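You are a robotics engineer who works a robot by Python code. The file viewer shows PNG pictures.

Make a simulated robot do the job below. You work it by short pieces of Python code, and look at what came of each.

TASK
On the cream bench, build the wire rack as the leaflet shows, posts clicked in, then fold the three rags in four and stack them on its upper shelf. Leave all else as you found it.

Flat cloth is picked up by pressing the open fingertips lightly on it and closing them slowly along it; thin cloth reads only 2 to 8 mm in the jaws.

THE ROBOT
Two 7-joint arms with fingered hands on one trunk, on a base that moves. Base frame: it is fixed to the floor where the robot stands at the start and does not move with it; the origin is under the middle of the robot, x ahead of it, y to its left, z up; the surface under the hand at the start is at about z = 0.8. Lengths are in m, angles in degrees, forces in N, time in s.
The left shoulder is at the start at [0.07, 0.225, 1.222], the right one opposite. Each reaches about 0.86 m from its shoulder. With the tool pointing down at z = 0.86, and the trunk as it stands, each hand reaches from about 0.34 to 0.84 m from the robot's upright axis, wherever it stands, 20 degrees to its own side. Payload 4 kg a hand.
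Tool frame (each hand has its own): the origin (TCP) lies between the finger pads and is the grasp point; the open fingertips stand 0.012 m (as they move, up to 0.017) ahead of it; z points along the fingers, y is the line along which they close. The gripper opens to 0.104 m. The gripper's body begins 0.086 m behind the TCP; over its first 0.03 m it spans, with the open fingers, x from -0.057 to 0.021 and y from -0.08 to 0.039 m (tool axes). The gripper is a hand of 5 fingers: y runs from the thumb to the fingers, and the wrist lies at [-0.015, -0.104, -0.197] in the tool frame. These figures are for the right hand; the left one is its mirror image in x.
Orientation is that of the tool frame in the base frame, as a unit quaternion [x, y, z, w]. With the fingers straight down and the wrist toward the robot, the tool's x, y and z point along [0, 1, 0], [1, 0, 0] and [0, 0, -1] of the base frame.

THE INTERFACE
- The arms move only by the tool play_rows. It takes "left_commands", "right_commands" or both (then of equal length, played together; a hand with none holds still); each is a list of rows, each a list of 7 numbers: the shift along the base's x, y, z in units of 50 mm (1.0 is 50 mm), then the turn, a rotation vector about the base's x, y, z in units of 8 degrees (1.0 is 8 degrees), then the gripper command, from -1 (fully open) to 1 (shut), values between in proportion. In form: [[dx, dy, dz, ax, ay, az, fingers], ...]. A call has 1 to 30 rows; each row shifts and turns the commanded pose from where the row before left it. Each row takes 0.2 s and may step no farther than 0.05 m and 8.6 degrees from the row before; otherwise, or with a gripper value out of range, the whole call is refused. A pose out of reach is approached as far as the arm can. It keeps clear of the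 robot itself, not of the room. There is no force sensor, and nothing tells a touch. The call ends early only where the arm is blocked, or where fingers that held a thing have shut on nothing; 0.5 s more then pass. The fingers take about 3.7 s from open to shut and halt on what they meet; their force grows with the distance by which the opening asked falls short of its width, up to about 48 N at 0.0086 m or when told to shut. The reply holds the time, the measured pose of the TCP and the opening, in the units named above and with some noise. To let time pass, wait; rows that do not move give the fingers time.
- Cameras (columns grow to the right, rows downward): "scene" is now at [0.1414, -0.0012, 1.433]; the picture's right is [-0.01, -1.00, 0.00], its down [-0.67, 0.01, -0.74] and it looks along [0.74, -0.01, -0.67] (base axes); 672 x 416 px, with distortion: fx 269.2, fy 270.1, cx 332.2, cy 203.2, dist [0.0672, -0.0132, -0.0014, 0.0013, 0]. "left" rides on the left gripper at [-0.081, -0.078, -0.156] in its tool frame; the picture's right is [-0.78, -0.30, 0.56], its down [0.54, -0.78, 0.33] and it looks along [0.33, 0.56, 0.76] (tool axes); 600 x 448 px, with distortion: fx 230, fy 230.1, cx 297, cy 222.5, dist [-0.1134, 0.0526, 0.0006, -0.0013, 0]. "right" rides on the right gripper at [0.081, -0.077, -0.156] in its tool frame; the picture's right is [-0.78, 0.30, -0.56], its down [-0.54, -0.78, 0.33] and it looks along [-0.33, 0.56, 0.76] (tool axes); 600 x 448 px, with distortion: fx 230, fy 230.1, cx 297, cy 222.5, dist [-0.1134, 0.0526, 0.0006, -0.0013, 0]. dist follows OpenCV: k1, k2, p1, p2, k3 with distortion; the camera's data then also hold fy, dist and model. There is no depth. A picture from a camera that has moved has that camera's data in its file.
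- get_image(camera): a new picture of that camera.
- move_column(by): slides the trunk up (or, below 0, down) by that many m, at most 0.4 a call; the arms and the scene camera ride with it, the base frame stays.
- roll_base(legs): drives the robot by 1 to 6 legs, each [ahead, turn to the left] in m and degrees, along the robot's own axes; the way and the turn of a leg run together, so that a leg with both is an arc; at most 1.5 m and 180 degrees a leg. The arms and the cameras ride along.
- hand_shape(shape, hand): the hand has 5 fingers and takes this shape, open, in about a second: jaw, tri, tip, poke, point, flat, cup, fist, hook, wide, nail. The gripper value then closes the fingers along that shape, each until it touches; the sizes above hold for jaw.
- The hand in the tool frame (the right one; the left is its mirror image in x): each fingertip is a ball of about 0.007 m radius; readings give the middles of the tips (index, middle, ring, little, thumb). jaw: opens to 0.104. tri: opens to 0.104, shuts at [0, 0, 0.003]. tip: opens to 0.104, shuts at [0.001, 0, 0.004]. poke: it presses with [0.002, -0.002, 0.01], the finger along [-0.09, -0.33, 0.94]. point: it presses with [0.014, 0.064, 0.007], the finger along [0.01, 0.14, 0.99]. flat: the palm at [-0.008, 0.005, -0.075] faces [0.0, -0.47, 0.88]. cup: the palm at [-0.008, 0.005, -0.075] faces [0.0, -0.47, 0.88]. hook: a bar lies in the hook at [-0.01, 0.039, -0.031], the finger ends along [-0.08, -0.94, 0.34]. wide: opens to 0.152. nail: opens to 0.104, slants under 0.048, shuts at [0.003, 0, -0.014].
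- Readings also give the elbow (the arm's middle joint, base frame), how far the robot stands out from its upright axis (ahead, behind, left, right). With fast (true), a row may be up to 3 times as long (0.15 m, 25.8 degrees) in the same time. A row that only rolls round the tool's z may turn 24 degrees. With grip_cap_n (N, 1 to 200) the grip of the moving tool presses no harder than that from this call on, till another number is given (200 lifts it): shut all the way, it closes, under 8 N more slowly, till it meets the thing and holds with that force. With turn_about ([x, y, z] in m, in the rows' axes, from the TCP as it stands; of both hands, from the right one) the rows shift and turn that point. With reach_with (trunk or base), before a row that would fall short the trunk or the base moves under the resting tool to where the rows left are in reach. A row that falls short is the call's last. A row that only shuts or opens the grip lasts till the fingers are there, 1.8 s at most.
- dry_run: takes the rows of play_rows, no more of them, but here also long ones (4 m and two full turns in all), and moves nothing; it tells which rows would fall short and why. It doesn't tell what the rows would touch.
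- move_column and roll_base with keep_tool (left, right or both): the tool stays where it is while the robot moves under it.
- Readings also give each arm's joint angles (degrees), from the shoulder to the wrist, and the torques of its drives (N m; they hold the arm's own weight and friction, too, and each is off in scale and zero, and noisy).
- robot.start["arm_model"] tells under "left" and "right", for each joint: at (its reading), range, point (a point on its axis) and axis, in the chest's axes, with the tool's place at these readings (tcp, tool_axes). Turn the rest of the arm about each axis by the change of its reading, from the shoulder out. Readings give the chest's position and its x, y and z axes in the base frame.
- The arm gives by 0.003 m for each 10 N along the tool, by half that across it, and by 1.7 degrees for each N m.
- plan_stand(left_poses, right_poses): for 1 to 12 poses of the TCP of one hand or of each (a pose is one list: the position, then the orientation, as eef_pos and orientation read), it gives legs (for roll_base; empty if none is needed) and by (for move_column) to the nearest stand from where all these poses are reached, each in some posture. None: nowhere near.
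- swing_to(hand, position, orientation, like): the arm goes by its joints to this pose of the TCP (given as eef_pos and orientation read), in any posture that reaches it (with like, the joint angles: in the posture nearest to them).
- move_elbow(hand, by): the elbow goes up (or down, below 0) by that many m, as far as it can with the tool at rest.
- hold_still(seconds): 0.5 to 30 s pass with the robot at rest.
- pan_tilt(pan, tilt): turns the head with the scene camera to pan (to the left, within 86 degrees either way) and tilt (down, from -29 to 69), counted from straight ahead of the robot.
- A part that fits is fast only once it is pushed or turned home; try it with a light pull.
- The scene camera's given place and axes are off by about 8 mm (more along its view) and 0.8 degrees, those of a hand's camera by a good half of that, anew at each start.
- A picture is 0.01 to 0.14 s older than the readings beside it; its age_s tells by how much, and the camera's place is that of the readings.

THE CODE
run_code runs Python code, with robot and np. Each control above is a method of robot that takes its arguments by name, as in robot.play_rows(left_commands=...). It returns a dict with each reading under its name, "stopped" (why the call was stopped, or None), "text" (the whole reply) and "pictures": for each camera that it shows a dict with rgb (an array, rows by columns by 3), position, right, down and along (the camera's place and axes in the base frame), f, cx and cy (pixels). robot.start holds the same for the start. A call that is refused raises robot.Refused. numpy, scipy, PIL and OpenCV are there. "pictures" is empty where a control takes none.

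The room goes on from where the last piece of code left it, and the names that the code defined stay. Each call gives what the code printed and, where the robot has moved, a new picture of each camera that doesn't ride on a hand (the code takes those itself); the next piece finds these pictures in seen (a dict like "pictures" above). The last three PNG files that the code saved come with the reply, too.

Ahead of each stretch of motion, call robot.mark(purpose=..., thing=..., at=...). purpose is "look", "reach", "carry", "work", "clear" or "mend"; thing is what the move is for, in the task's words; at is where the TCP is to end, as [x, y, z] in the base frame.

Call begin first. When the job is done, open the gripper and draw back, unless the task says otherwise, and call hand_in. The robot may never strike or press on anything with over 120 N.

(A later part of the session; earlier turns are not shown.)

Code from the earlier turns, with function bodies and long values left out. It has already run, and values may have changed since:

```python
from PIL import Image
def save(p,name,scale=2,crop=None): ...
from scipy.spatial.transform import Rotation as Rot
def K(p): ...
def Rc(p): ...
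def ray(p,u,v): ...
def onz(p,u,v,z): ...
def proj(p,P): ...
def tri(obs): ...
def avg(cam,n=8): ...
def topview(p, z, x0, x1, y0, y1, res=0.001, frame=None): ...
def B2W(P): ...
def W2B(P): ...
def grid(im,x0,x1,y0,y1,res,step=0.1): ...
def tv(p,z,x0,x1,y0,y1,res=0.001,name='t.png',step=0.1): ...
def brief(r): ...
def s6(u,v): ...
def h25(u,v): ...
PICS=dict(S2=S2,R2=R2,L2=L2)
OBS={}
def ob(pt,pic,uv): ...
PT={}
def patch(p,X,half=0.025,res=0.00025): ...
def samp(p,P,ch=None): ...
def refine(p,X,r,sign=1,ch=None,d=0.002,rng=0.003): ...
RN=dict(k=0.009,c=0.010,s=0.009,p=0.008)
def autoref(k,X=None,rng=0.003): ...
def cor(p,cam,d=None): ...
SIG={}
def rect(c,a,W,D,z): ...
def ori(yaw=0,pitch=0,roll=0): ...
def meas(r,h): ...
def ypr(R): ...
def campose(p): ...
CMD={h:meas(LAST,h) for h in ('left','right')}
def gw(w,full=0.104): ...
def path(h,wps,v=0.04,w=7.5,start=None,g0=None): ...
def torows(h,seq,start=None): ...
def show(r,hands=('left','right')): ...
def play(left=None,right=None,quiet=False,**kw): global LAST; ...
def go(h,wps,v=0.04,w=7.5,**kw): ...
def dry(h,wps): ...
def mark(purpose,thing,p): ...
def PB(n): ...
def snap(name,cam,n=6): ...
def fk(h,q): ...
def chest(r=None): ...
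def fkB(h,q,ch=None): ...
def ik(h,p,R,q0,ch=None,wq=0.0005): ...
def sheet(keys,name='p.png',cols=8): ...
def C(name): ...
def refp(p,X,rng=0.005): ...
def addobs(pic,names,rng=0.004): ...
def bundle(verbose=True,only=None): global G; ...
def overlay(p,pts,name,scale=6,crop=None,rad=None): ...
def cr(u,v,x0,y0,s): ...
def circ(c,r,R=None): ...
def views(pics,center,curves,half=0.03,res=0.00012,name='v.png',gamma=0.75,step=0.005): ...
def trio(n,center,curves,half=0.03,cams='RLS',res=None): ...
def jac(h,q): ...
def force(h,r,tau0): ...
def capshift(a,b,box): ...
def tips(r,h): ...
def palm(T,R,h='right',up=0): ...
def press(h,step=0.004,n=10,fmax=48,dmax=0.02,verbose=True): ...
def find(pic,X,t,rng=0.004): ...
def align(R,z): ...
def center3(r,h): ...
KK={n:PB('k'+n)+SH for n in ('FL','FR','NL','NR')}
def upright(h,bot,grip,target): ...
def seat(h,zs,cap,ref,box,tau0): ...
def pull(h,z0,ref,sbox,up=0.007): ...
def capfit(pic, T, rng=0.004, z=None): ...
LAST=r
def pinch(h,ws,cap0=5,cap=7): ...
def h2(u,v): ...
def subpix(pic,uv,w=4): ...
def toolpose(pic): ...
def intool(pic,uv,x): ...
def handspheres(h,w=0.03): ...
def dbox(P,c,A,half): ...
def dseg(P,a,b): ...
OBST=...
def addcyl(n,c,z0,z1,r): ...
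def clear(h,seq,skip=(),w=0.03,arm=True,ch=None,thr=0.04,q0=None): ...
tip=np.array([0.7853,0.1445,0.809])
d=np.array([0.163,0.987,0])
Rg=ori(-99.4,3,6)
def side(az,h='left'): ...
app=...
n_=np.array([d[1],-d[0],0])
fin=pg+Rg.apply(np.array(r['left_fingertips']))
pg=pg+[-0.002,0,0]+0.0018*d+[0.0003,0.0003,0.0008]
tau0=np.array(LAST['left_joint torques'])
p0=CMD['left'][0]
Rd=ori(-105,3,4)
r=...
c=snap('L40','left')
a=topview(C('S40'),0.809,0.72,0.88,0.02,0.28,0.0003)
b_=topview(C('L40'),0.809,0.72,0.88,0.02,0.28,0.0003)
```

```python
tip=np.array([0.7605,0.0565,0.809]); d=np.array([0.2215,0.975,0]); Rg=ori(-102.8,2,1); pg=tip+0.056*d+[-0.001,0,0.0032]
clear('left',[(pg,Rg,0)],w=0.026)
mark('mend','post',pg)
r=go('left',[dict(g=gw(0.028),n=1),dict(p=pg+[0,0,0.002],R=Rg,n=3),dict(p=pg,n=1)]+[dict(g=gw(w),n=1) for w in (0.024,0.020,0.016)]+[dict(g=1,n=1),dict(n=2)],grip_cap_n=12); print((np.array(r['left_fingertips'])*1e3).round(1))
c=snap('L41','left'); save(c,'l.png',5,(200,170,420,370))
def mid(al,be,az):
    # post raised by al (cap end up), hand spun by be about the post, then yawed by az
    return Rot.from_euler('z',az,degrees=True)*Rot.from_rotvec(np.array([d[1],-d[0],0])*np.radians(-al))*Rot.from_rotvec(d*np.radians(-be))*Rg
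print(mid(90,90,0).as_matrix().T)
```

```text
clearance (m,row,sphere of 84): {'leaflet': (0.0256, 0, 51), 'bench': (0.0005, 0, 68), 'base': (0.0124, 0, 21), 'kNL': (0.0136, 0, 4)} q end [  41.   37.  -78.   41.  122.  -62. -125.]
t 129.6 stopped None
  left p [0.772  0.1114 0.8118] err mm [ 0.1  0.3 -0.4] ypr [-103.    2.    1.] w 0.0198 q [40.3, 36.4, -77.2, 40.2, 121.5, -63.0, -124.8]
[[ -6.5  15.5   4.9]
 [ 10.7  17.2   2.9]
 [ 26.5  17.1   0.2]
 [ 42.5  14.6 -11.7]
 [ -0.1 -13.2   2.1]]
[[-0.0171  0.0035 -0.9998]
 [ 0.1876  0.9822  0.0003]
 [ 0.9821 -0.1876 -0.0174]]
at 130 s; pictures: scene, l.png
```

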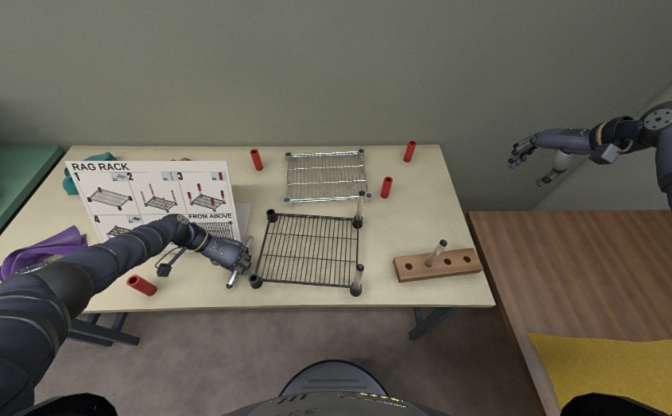

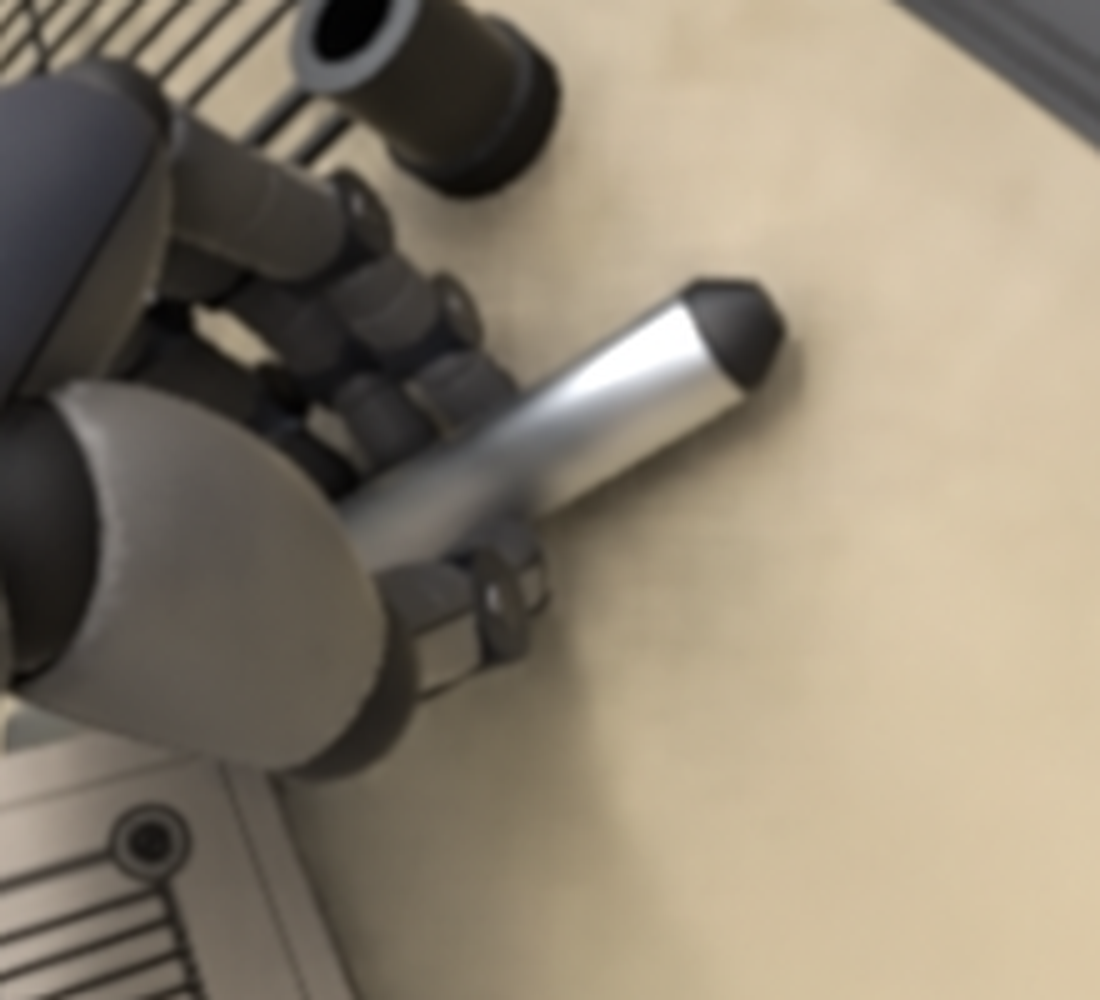

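```python
for pic in ('L38','L41','S40'): print(pic,find(pic,KK['NL'],'k',0.005))
k=find('L38',KK['NL'],'k',0.005); k[2]=0.8445
Rf=mid(90,90,40); AX=Rg.inv().apply(d); GP=np.array([0,0.0015,0.003]); print(AX)
BOT=GP+0.118*AX
wps=[dict(p=pg+[0,-0.005,0.02],v=0.01),dict(p=[0.775,0.075,0.875],R=mid(18,20,5),w=6),dict(p=[0.79,0.05,0.945],R=mid(52,55,20),w=6),dict(p=k+[-0.005,-0.003,0.025]-Rf.apply(BOT),R=Rf,w=6),dict(p=k+[0,0,0.010]-Rf.apply(BOT),n=2),dict(n=1)]
seq=path('left',wps); print(len(seq)); clear('left',seq,w=0.02)
for n,f in OBST.items():
    m=min((f(np.array([p+R.apply(GP+s*AX) for s in np.linspace(-0.05,0.112,10)]))-0.009).min() for p,R,g in seq[2:])
    if m<0.04: print('post',n,round(m,4))
dry('left',wps[:-1])
```

```text
L38 [0.8362 0.0721 0.844 ]
L41 [0.8361 0.0717 0.844 ]
S40 [0.8405 0.0709 0.844 ]
[ 0.9997 -0.      0.0174]
32
clearance (m,row,sphere of 84): {'leaflet': (0.0277, 0, 51), 'bench': (0.0073, 0, 68), 'base': (0.0163, 0, 21), 'kNL': (0.0154, 0, 4), 's4': (0.0069, 17, 78)} q end [-24.  23.  -3.  84. 164. -37. -58.]
post leaflet -0.0005
post bench 0.0203
post base 0.0135
post kNL -0.0013
Traceback (most recent call last):
  File "code64", line 11, in <module>
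    dry('left',wps[:-1])
    ~~~^^^^^^^^^^^^^^^^^
  File "code13", line 40, in dry
    r=robot.dry_run(**{h+'_commands':torows(h,path(h,wps,v=10,w=170))}); print(r['text'].split('\n'+h+' fingertips')[0][:900]); return r
Refused: the rows must be a list of 1 to 30 entries
at 130 s; pictures: none, as the robot has not moved
```

```python
def dry(h,wps):
    wps=[{a:b for a,b in w.items() if a in('p','R','g')} for w in wps]
    r=robot.dry_run(**{h+'_commands':torows(h,path(h,wps,v=10,w=170))}); print(r['text'].split('\n'+h+' fingertips')[0][:900]); return r
RN['m']=0.009; RN['t']=0.008
PT['mNL']=B2W([0.838,0.0715,0.8445]); PT['mFL']=B2W([0.859,0.2995,0.8445])
ks=addobs('L38',['mNL'])+addobs('L41',['mNL'])+addobs('L39',['mNL'])+addobs('L37',['mFL','cNL','cNR','cFL','cFR'])+addobs('S37',['mNL','mFL','s2','s3','cNL','cFL','cFR','s4'])+addobs('S40',['mNL','mFL','s2','s3','s1','cNL','cFL','cFR'])
for k_ in ks:
    if k_[0]=='mFL' and k_[1][0]=='S': SIG[k_]=0.8
for n,T0,pics in (('tFR',[1.157,0.273,0.987],('L38','L39','R29','S40','S37')),('tNR',[1.136,0.043,0.987],('S40','S37')),('q6',PB('q6'),('L38','S40'))):
    if n not in PT: PT[n]=B2W(T0)
    for pic in pics:
        if n=='tNR': continue
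        p=C(pic); uv=proj(p,PT[n])[0]
        print(n,pic,uv)
sheet(ks)
save(C('L38'),'l.png',10,(90,10,190,140))
```

```text
tFR L38 [105.5263 119.2669]
tFR L39 [ 83.4041 102.8733]
tFR R29 [142.0486  48.258 ]
tFR S40 [360.6568 191.7106]
tFR S37 [360.6399 191.875 ]
q6 L38 [158.6829  22.638 ]
q6 S40 [443.4141 241.81  ]
at 130 s; pictures: p.png, l.png
```

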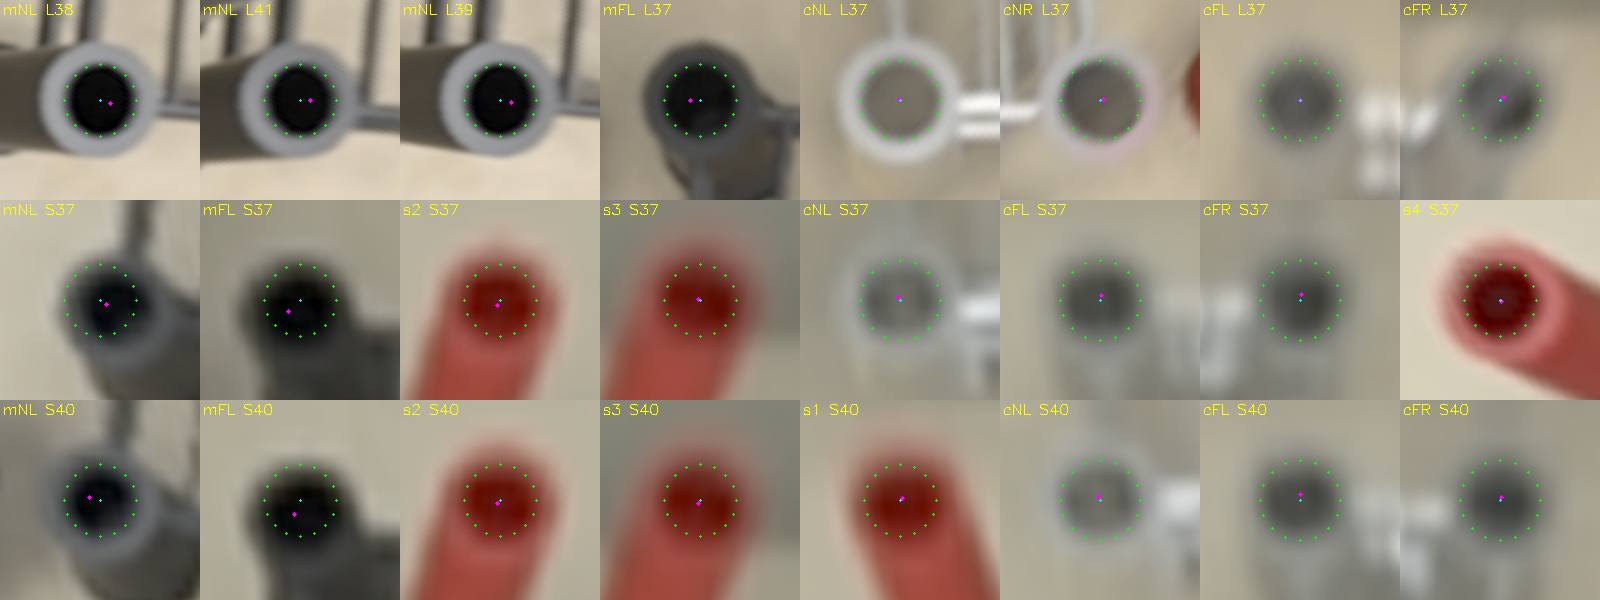

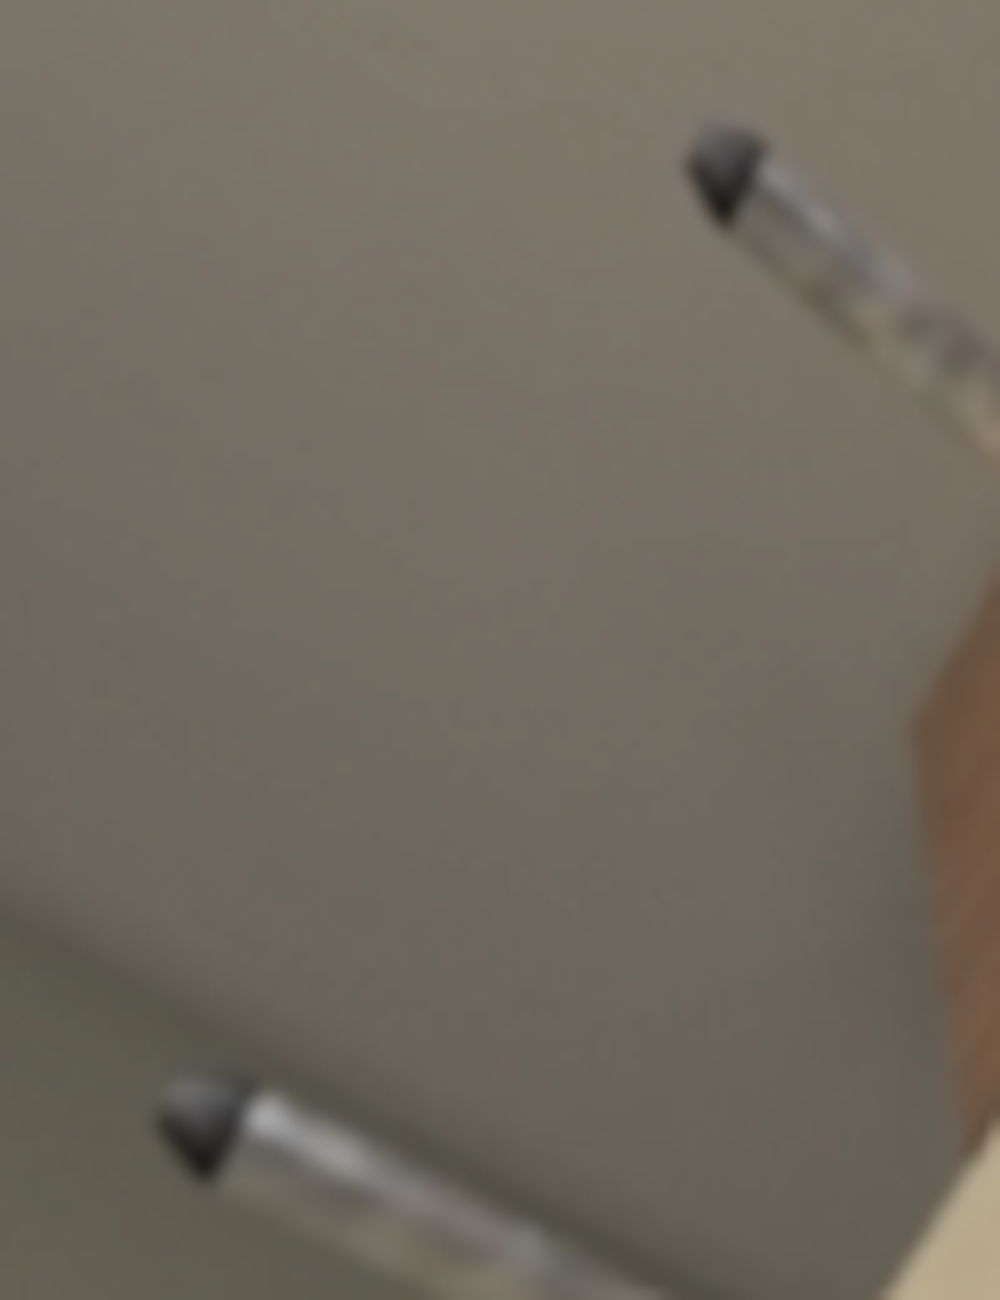

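```python
ob('tFR','L38',cr(170,1098,90,10,10)); ob('q6','L38',cr(700,145,90,10,10)); SIG[('tFR','L38')]=0.5;SIG[('q6','L38')]=0.5
for pic in ('S37','S40'):
    X=capfit(pic,PB('tFR')); ob('tFR',pic,proj(C(pic),B2W(X))[0]); SIG[('tFR',pic)]=0.5; SIG[('mNL',pic)]=0.7
for n,uv in [('R2',h25(648,1036)),('R3',h25(544,976)),('R4',h25(599,1011)),('R6',h25(406,946)),('R15',h25(604,1006)),('L29',h2(990,342)),('R29',h2(134,789))]: ob('b1',n,subpix(n,uv)); SIG[('b1',n)]=0.4
for n,uv in [('R2',h25(828,457)),('R3',h25(819,318)),('R4',h25(863,283)),('R15',h25(908,410)),('L29',h2(478,287)),('L20',h2(553,223)),('L2',h25(1322,44))]: ob('b2',n,subpix(n,uv,3)); SIG[('b2',n)]=0.4
ks=addobs('L38',['s2','s3'],0.008)
for k_ in ks: SIG[k_]=0.6
EXTRA=[lambda d,g,P:[(P[n][2]-g[11])/0.0005 for n in ('q1','q2','q3','q5','q6')]+[(P['q4'][2]-g[11]+0.001)/0.001]+[(P[n][2]-g[5])/0.0002 for n in ('mNL','mFL')]+[(P['b1'][2]-P['b2'][2])/0.0005,(np.linalg.norm(P['mNL']-P['mFL'])-g[4])/0.0003]]
bundle(only=['L38','L39','L41','L37','S37','S40'])
```

```text
scene mm [-0.5 -2.3 -0.8] deg [ 0.05 -0.1   0.08] sd [2.  1.9 2.1] [0.1  0.12 0.09]
left mm [ 1.1 -2.2  1.8] deg [0.08 0.87 0.15] sd [1.4 0.9 1.8] [0.08 0.07 0.07]
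right mm [-0.6 -0.4 -1.1] deg [-0.23 -0.43  0.09] sd [1.4 1.1 1.9] [0.07 0.07 0.08]
G [ 0.9953  0.1712 -0.0902  0.2999  0.2304  0.8436  1.0508  0.4885  0.0529
  0.8257  0.8909  0.98  ] 
sd [0.0006 0.0007 0.0016 0.0004 0.0003 0.0023 0.0007 0.0008 0.0015 0.0023
 0.0023 0.0023]
b1 [1.5346 0.0048 0.7996] {}
b2 [1.5347 0.6672 0.7996] {}
cFL [0.8949 0.5956 0.8257] {'L37': (0.2, 0.2), 'S37': (0.2, -0.1), 'S40': (0.1, -0.1)}
cFR [1.1944 0.6115 0.8257] {'L37': (-0.0, -0.0), 'S37': (0.1, -0.2), 'S40': (0.1, -0.1)}
cNL [0.9071 0.3655 0.8257] {'L37': (-0.1, 0.1), 'S37': (-0.1, -0.1), 'S40': (-0.0, -0.1)}
cNR [1.2066 0.3814 0.8257] {'L37': (0.0, -0.0)}
kFL [0.8563 0.2994 0.8436] {}
kFR [1.1551 0.2724 0.8436] {}
kNL [0.8356 0.0699 0.8436] {}
kNR [1.1343 0.0429 0.8436] {}
mFL [0.8612 0.3006 0.8436] {'L37': (-0.1, -0.1), 'S37': (-0.3, 0.7), 'S40': (0.2, 0.9)}
mNL [0.8379 0.0715 0.8436] {'L38': (0.1, -0.0), 'L41': (-0.0, -0.0), 'L39': (-0.0, -0.0), 'S37': (0.4, 0.5), 'S40': (-0.8, 0.0)}
p1 [1.2973 0.1038 0.98  ] {}
p2 [1.3567 0.1125 0.9801] {}
p3 [1.4162 0.1212 0.9799] {}
p4 [1.4753 0.1292 0.98  ] {}
q1 [1.3007 0.1033 0.98  ] {}
q2 [1.3605 0.11   0.9798] {}
q3 [1.4198 0.1167 0.9799] {}
q4 [1.4948 0.1108 0.9792] {}
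q5 [1.3008 0.1051 0.98  ] {}
q6 [1.3603 0.1128 0.9799] {'L38': (-0.1, 0.1)}
s1 [0.7779 0.5444 0.8909] {'S40': (0.1, -0.0)}
s2 [1.2692 0.4005 0.891 ] {'S37': (-0.1, 0.3), 'S40': (-0.1, 0.1), 'L38': (-0.0, 0.4)}
s3 [1.3843 0.5824 0.8908] {'S37': (-0.1, -0.1), 'S40': (-0.1, 0.1), 'L38': (-1.2, -3.0)}
s4 [0.5363 0.0562 0.8909] {'S37': (0.0, 0.1)}
tFR [1.16   0.2728 0.9874] {'L38': (-0.1, 0.0), 'S37': (0.0, 0.0), 'S40': (0.0, 0.1)}
at 130 s; pictures: none, as the robot has not moved
```

```python
del OBS[('s3','L38')]
k=PB('mNL'); Rf=mid(90,90,43)
wps=[dict(p=pg+[0.003,-0.008,0.02],v=0.01),dict(p=[0.785,0.055,0.89],R=mid(15,15,3),w=7),dict(p=[0.81,0.04,0.97],R=mid(50,50,22),w=7),dict(p=k+[-0.003,-0.003,0.03]-Rf.apply(BOT),R=Rf,w=7),dict(p=k+[0,0,0.010]-Rf.apply(BOT),n=2),dict(n=1)]
seq=path('left',wps); print(len(seq)); clear('left',seq,w=0.02)
def heldclear(seq,pts,r,skip=()):
    for n,f in OBST.items():
        if n in skip: continue
        ds=[(f(p+R.apply(pts))-r).min() for p,R,g in seq]; m=min(ds)
        if m<0.04: print('held',n,round(m,4),int(np.argmin(ds)))
heldclear(seq[2:],np.array([GP+s*AX for s in np.linspace(-0.05,0.109,12)]),0.009)
r=dry('left',wps[:-1])
```

```text
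30
clearance (m,row,sphere of 84): {'leaflet': (0.029, 0, 51), 'bench': (0.0073, 0, 68), 'base': (0.0155, 0, 21), 'kNL': (0.0141, 0, 4)} q end [-26.  20.  -2.  85. 164. -36. -59.]
held leaflet 0.0032 0
held bench 0.0203 0
held base 0.0156 26
held kNL 0.0006 26
every row is in reach
at 130 s; pictures: scene
```

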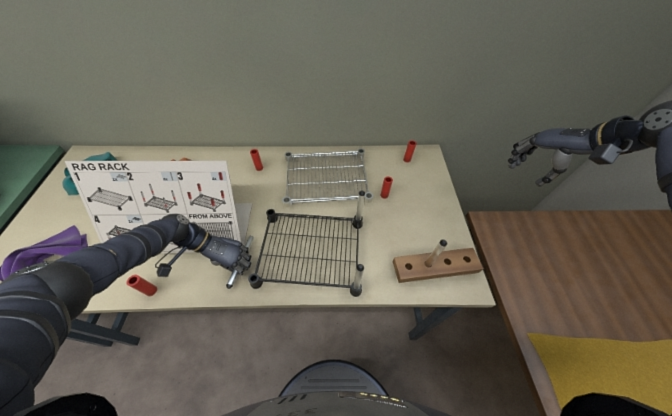

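```python
mark('mend','post',k-[0,0,0.03]-Rf.apply(BOT))
r=go('left',wps[:2]); print((np.array(r['left_fingertips'])*1e3).round(1)); c=avg('left',2); s=capshift(PICS['L41'],c,(332,220,362,252)); print(s)
if not r['stopped'] and abs(s[0])<6 and abs(s[1])<6:
    r=go('left',wps[2:4]+[dict(p=k+[0,0,0.018]-Rf.apply(BOT),n=1),dict(n=1)]); print((np.array(r['left_fingertips'])*1e3).round(1))
t,R=meas(LAST,'left'); b=t+R.apply(BOT); print(b)
trio(42,k,[(circ(k,0.0095),(0,255,0)),(circ(k,0.0145),(0,255,0)),(circ(b,0.009),(255,0,255))],cams='LS',half=0.04)
save(C('L42'),'l.png',2.5); print(capshift(PICS['L41'],PICS['L42'],(332,220,362,252)))
```

```text
t 131.6 stopped None
  left p [0.785  0.0551 0.8897] err mm [-0.   0.1 -0.3] ypr [-95.1  16.5 -14.7] w 0.0194 q [39.8, 45.9, -76.3, 52.7, 131.7, -76.4, -111.1]
[[ -6.5  15.5   4.9]
 [ 10.7  17.2   2.9]
 [ 27.1  16.1   0. ]
 [ 42.9  14.2 -12. ]
 [ -1.1 -12.9   2.6]]
(-3.0, -3.0, 0.6)
t 136.4 stopped None
  left p [0.8358 0.0681 0.9795] err mm [-0.3 -0.5 -0.1] ypr [ 32.2   0.2 -89.1] w 0.0179 q [-25.6, 10.3, 10.2, 87.0, 139.6, -40.0, -42.9]
[[ -6.3  15.1   4. ]
 [ 10.4  15.7   3.3]
 [ 28.4  16.2  -0.1]
 [ 42.9  14.2 -12. ]
 [ -0.4 -13.    1.9]]
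[0.8375 0.0713 0.8615]
(-6.0, -3.5, 0.79)
at 136 s; pictures: scene, v.png, l.png
```

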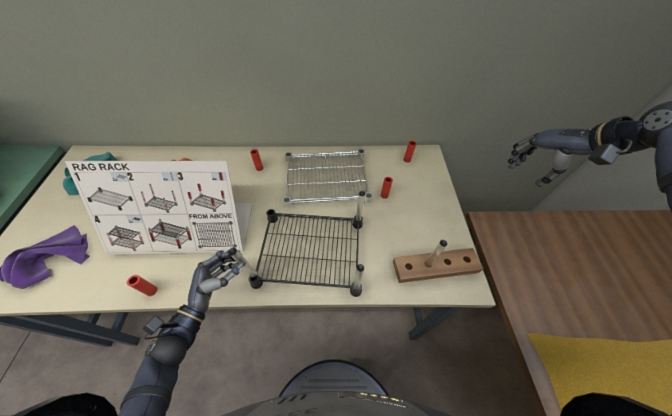

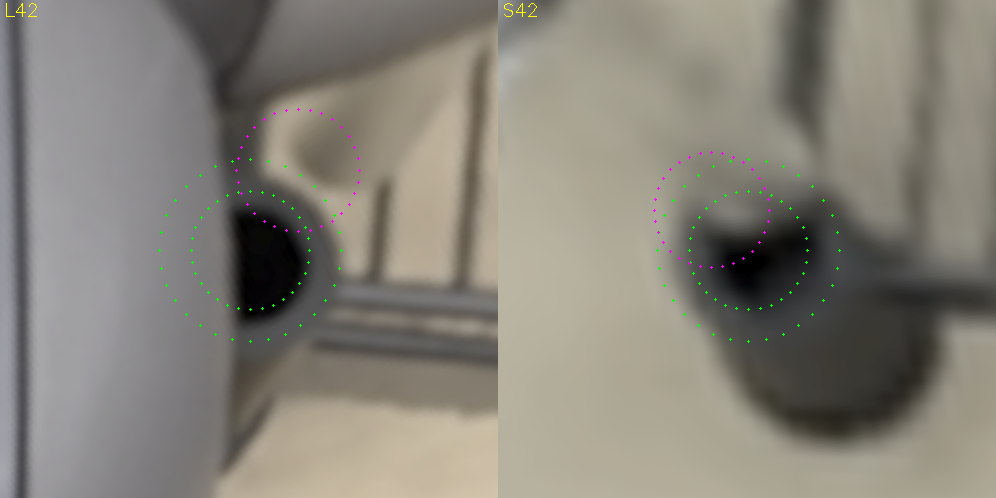

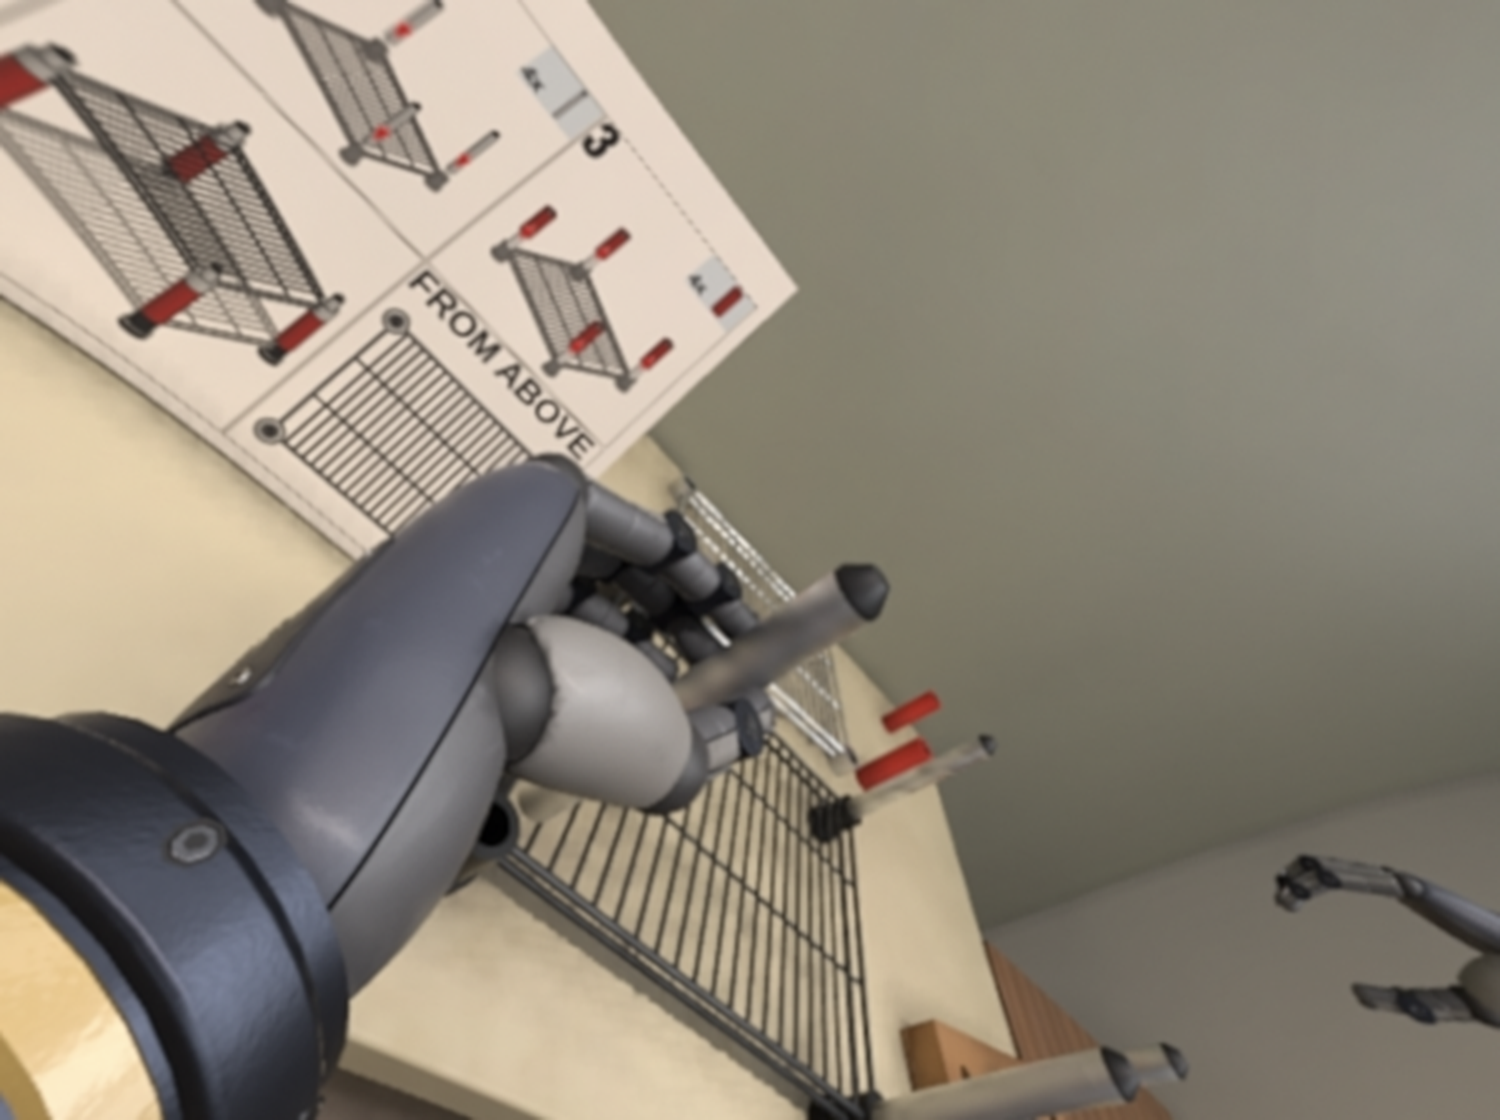

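```python
def drawpost(pic,top,bot,name,crop,scale=8,extra=[]):
    z=(bot-top)/np.linalg.norm(bot-top); Q=align(Rot.identity(),-z)
    pts=np.vstack([circ(top,0.0045,Q),circ(top+0.008*z,0.009,Q),circ(bot,0.009,Q)]+extra); overlay(C(pic),pts,name,scale,crop)
Tp=t+R.apply(GP-0.056*AX); print(Tp)
Tp2=Tp+[-0.002,-0.002,0]
bot=b+[0.0045,0.0054,0.002]
drawpost('L42',Tp2,bot,'l.png',(180,210,370,350),7,[circ(k,0.0095),circ(k,0.0145)]); drawpost('S42',Tp2,bot,'s.png',(215,235,275,295),16,[circ(k,0.0095),circ(k,0.0145)])
```

```text
[0.8376 0.0708 1.0354]
at 136 s; pictures: l.png, s.png
```

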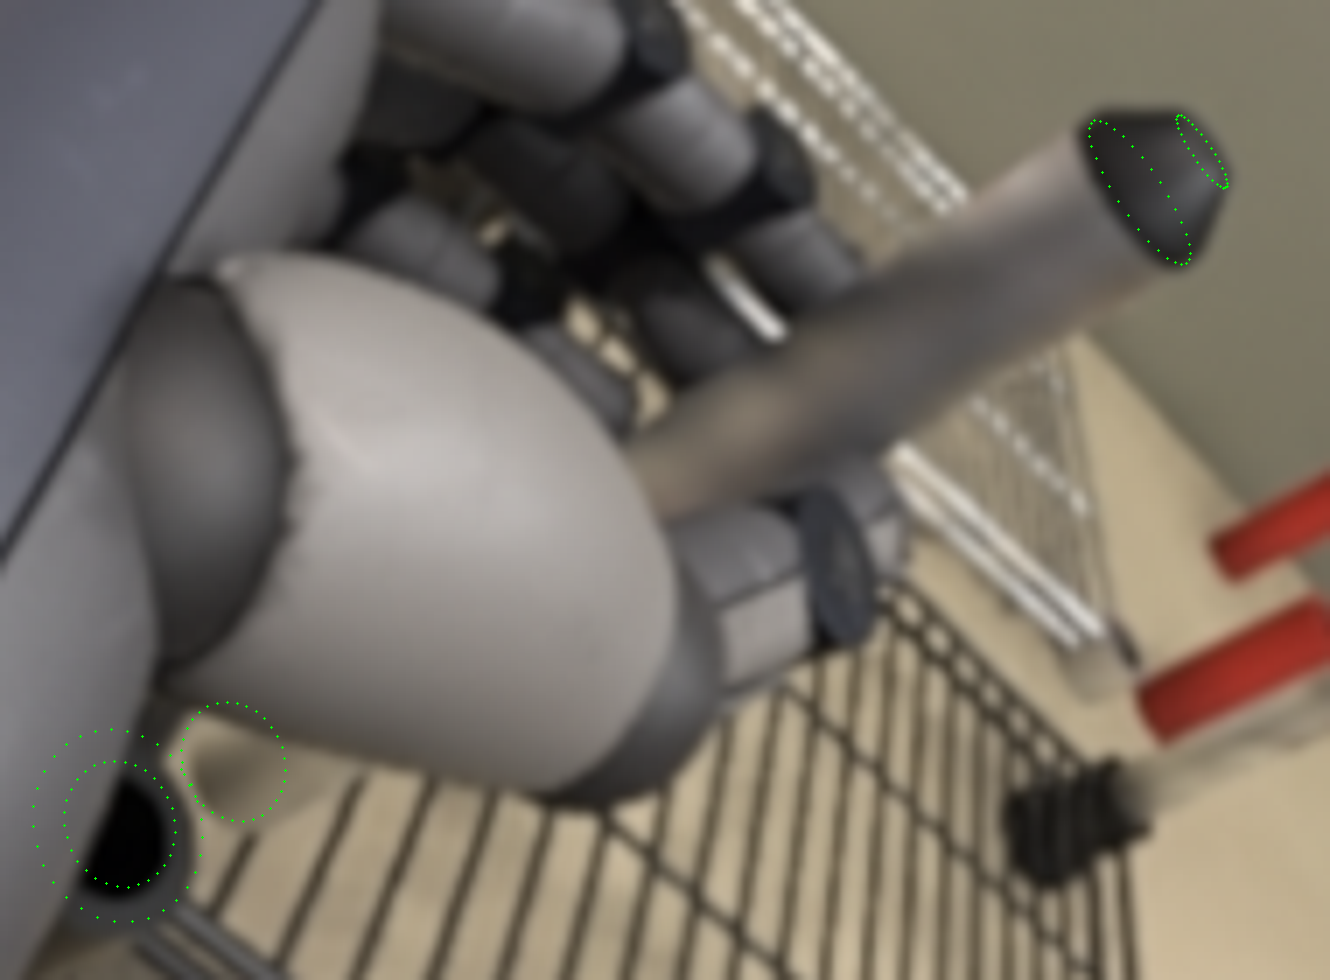

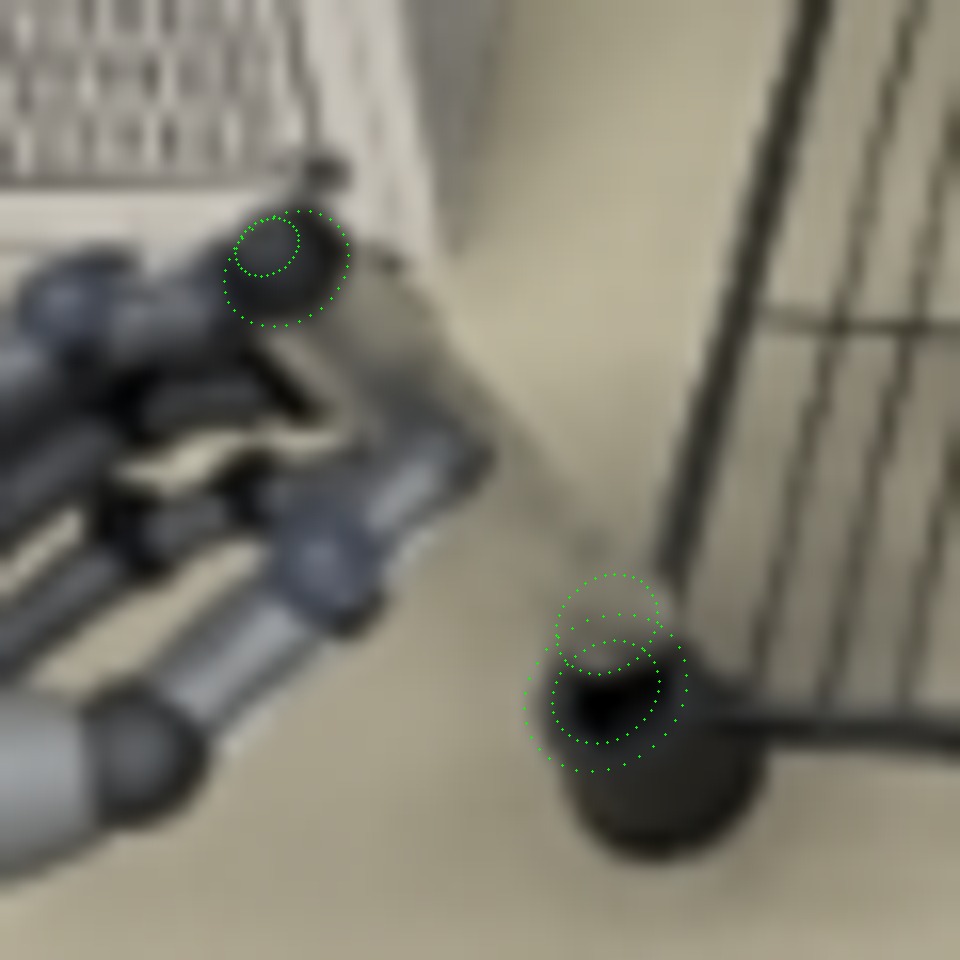

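```python
p1_,R1_=upright('left',bot,Tp2,[k[0],k[1]-0.0005,0.849])
r=go('left',[dict(p=p1_,R=R1_,n=2),dict(n=1)])
b=np.array([k[0],k[1]-0.0005,0.849])
trio(43,k,[(circ(k,0.0095),(0,255,0)),(circ(k,0.0145),(0,255,0)),(circ(b,0.009),(255,0,255))],cams='LS')
print((np.array(r['left_fingertips'])*1e3).round(1))
```

```text
t 137.1 stopped None
  left p [0.8351 0.0685 0.9652] err mm [-1.3  0.2 -0.4] ypr [ 32.1  -1.1 -85.5] w 0.0179 q [-25.7, 11.3, 9.2, 87.0, 137.5, -37.1, -42.1]
[[ -6.3  15.1   4. ]
 [ 10.4  15.7   3.3]
 [ 28.4  16.2  -0.1]
 [ 42.9  14.2 -12. ]
 [ -0.4 -13.    1.9]]
at 137 s; pictures: scene, v.png
```

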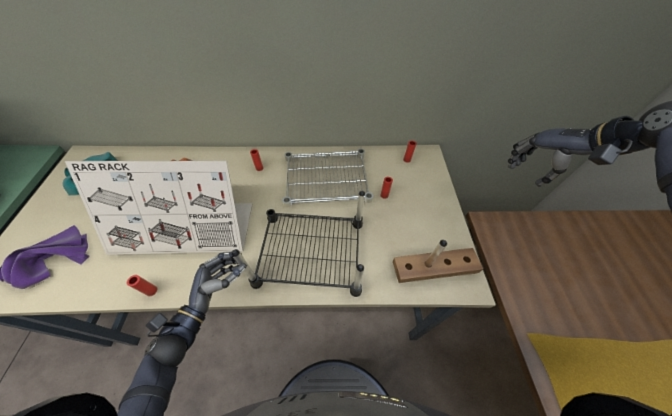

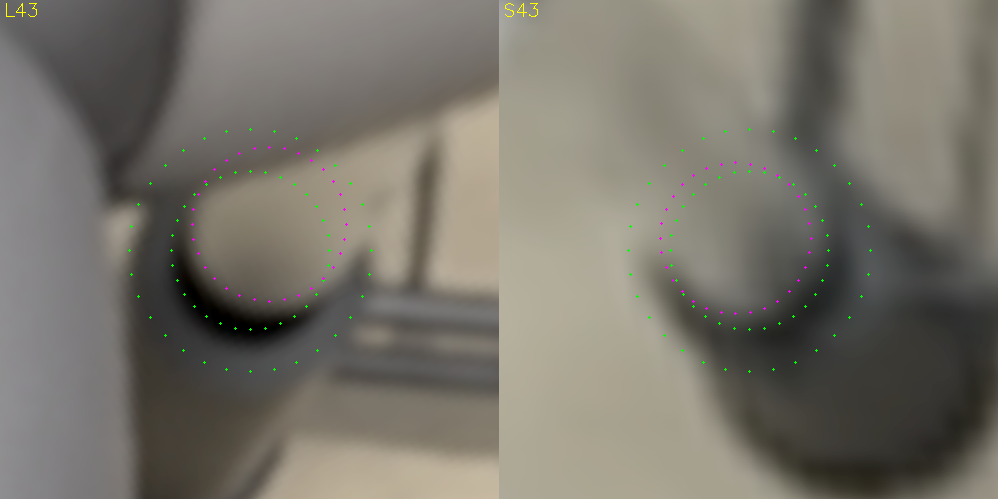

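```python
tau0=np.array(LAST['left_joint torques']); p1_=CMD['left'][0]+[0.0003,0,0]
r=go('left',[dict(p=p1_-[0,0,0.011],v=0.003),dict(n=1)]); print(force('left',r,tau0),(np.array(r['left_fingertips'])*1e3).round(1).tolist())
trio(44,k,[(circ(k,0.0095),(0,255,0)),(circ(k,0.0145),(0,255,0))],cams='LS'); CB=(332,220,362,252); print(capshift(PICS['L43'],PICS['L44'],CB))
```

```text
t 138.3 stopped None
  left p [0.8365 0.0685 0.9542] err mm [-0.2  0.2 -0.4] ypr [ 32.2  -1.  -85.6] w 0.0182 q [-24.6, 10.3, 9.6, 84.1, 137.5, -38.9, -43.6]
[-1.0324 -1.4006  0.2148] [[-5.7, 14.5, 3.2], [10.8, 16.1, 3.4], [28.4, 16.2, -0.1], [42.9, 14.2, -12.0], [0.1, -14.3, 1.5]]
(0.0, 0.0, 0.98)
at 138 s; pictures: scene, v.png
```

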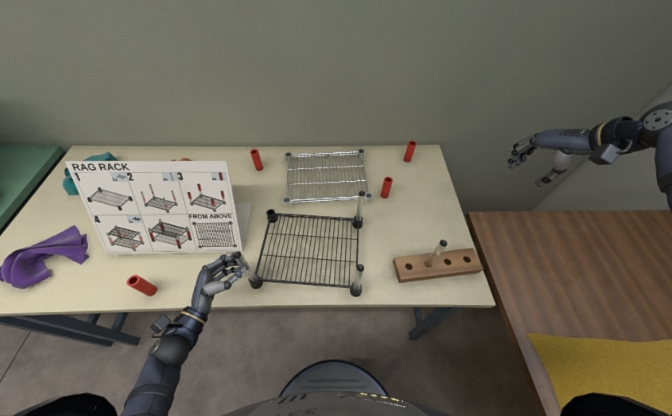

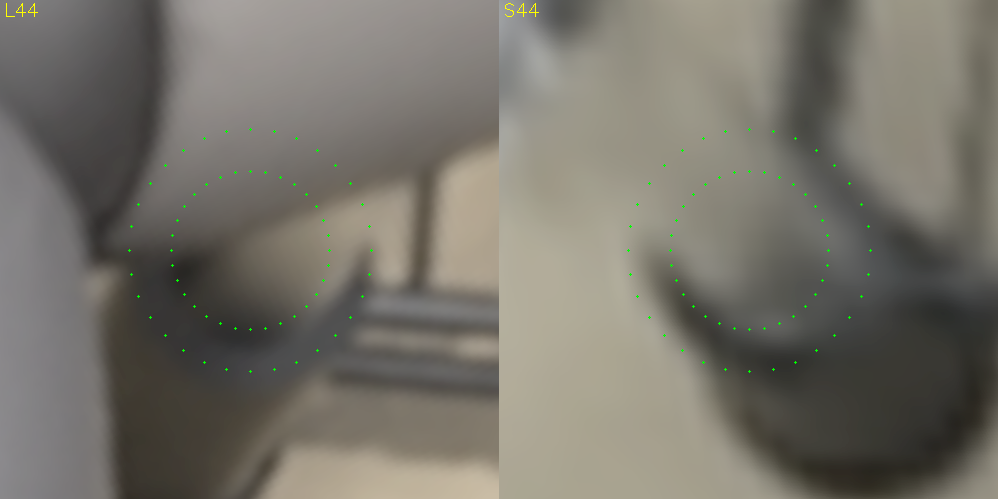

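```python
def seat(h,zs,cap,ref,box,tau0,fmax=33):
    p0=CMD[h][0]
    for zz in zs:
        r=go(h,[dict(p=[p0[0],p0[1],zz],v=0.007)],quiet=True,grip_cap_n=cap); c=avg(h,2); p,R=meas(r,h); F=force(h,r,tau0); s=capshift(ref,c,box)
        print(zz,p,'defl',round((p[2]-zz)*1e3,1),'F',F.round(1),'slip',s,tips(r,h))
        if r['stopped'] or F[2]>fmax: break
    return c
mark('work','post',[p1_[0],p1_[1],0.928])
c=seat('left',[0.934,0.930],12,PICS['L44'],CB,tau0)
c=seat('left',[0.926,0.922,0.918],30,PICS['L44'],CB,tau0)
save(c,'l.png',5,(180,190,400,360))
```

```text
0.934 [0.8362 0.0683 0.9338] defl -0.2 F [-1.5 -1.7  0.5] slip (0.0, 0.0, 0.93) [[-5.7, 14.5, 3.2], [10.8, 16.1, 3.4], [0.1, -14.3, 1.5]]
0.93 [0.8364 0.0687 0.9308] defl 0.8 F [-1.5 -0.7  3.6] slip (0.75, 0.0, 0.92) [[-5.7, 14.5, 3.2], [10.8, 16.1, 3.4], [0.1, -14.3, 1.5]]
0.926 [0.8364 0.0689 0.9284] defl 2.4 F [-2.4 -1.8  6.1] slip (3.5, -2.75, 0.97) [[-9.7, 14.6, 4.5], [10.1, 14.9, 3.8], [-2.0, -13.4, 1.5]]
0.922 [0.8362 0.0699 0.9283] defl 6.3 F [-2.9 -0.2 12.7] slip (2.5, -3.75, 0.99) [[-7.1, 15.3, 4.7], [11.6, 15.1, 2.9], [-1.1, -12.2, 2.5]]
0.918 [0.8363 0.0694 0.9264] defl 8.4 F [-3.5 -1.1 17. ] slip (4.0, -4.0, 0.97) [[-7.1, 15.3, 4.7], [10.9, 15.9, 3.0], [-3.3, -11.6, 2.9]]
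at 142 s; pictures: scene, l.png
```

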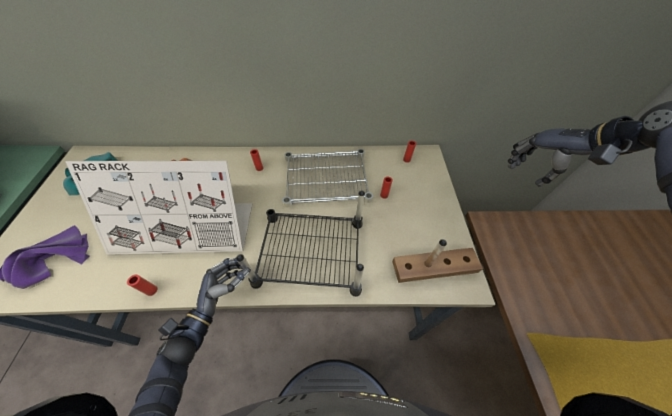

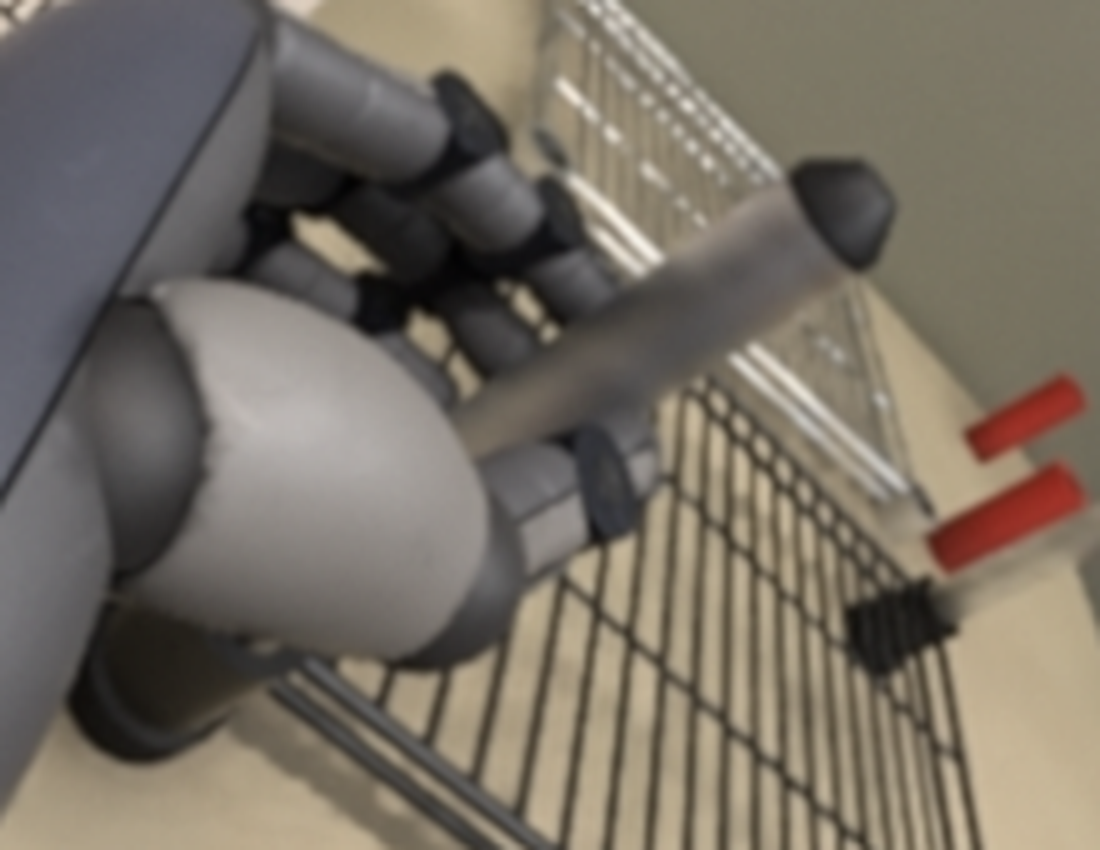

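```python
c=seat('left',[0.914,0.911,0.908],36,PICS['L44'],CB,tau0,fmax=28)
snap('S45','scene',3); snap('L45','left',3)
zs=meas(LAST,'left')[0][2]; print(zs)
p0=CMD['left'][0]; r=go('left',[dict(p=[p0[0],p0[1],zs+0.011],v=0.007)],grip_cap_n=15); print('F',force('left',r,tau0))
snap('S46','scene',3); snap('L46','left',3)
print('socket in scene',capshift(PICS['S45'],PICS['S46'],(248,276,268,291)),'for 7 mm lift',np.diff(proj(C('S45'),B2W([k,k+[0,0,0.007]])),axis=0))
save(np.hstack([PICS[n]['rgb'][210:360,180:380] for n in ('L45','L46')]),'l.png',3.8)
```

```text
0.914 [0.8365 0.0691 0.924 ] defl 10.0 F [-4.3 -3.3 20.3] slip (6.5, -6.5, 0.95) [[-7.1, 15.3, 4.7], [9.9, 16.1, 3.2], [-5.6, -12.1, 2.0]]
0.911 [0.8365 0.0691 0.9214] defl 10.4 F [-2.8 -4.1 22.4] slip (9.25, -8.75, 0.95) [[-8.2, 14.5, 4.3], [10.7, 15.9, 3.3], [-7.6, -11.6, 2.2]]
0.908 [0.8366 0.0691 0.9202] defl 12.2 F [-4.5 -4.5 24.1] slip (10.0, -10.0, 0.94) [[-8.2, 14.5, 4.3], [10.7, 15.9, 3.3], [-9.0, -10.3, 1.4]]
0.9202
t 144.5 stopped None
  left p [0.837  0.0683 0.9293] err mm [ 0.3  0.  -1.9] ypr [ 32.2  -1.1 -85.3] w 0.0148 q [-22.0, 9.2, 10.1, 77.7, 138.3, -42.3, -47.2]
F [ 0.5633 -0.9595 -4.6373]
socket in scene (-0.25, 0.0, 0.99) for 7 mm lift [[-0.5857 -0.8604]]
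at 144 s; pictures: scene, l.png
```

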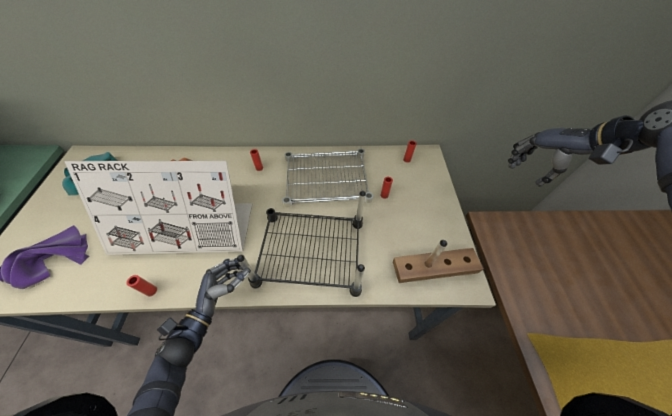

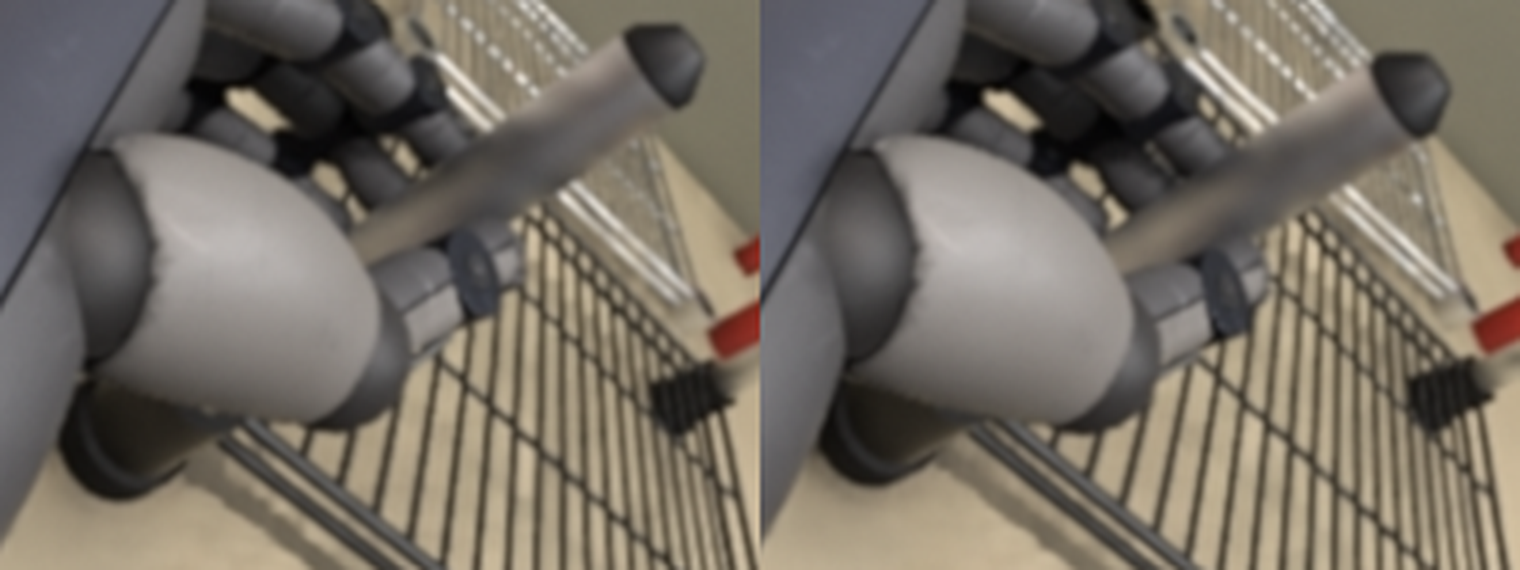

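```python
p0=CMD['left'][0]; r=go('left',[dict(p=p0+[0,0,0.007],v=0.007)],grip_cap_n=15); print('F',force('left',r,tau0))
snap('S47','scene',3); snap('L47','left',3)
print('socket in scene',capshift(PICS['S46'],PICS['S47'],(248,276,268,291)),'cap in hand',capshift(PICS['L46'],PICS['L47'],(336,220,364,250)),'foot in hand',capshift(PICS['L46'],PICS['L47'],(196,318,232,342)))
print('if loose foot in hand',np.diff(proj(C('L46'),B2W([[k[0],k[1],0.805],[k[0],k[1],0.798]])),axis=0))
save(np.hstack([PICS[n]['rgb'][210:360,180:380] for n in ('L46','L47')]),'l.png',3.8)
```

```text
t 145.1 stopped None
  left p [0.8367 0.0689 0.9368] err mm [-0.   0.6 -1.4] ypr [ 32.2  -0.9 -85.4] w 0.0152 q [-22.7, 9.5, 10.0, 79.5, 138.0, -41.4, -46.2]
F [ 1.7035  0.8286 -4.4814]
socket in scene (-1.25, -0.75, 0.99) cap in hand (1.25, 0.0, 0.95) foot in hand (-1.75, 0.75, 0.97)
if loose foot in hand [[-3.6157  2.2689]]
at 145 s; pictures: scene, l.png
```

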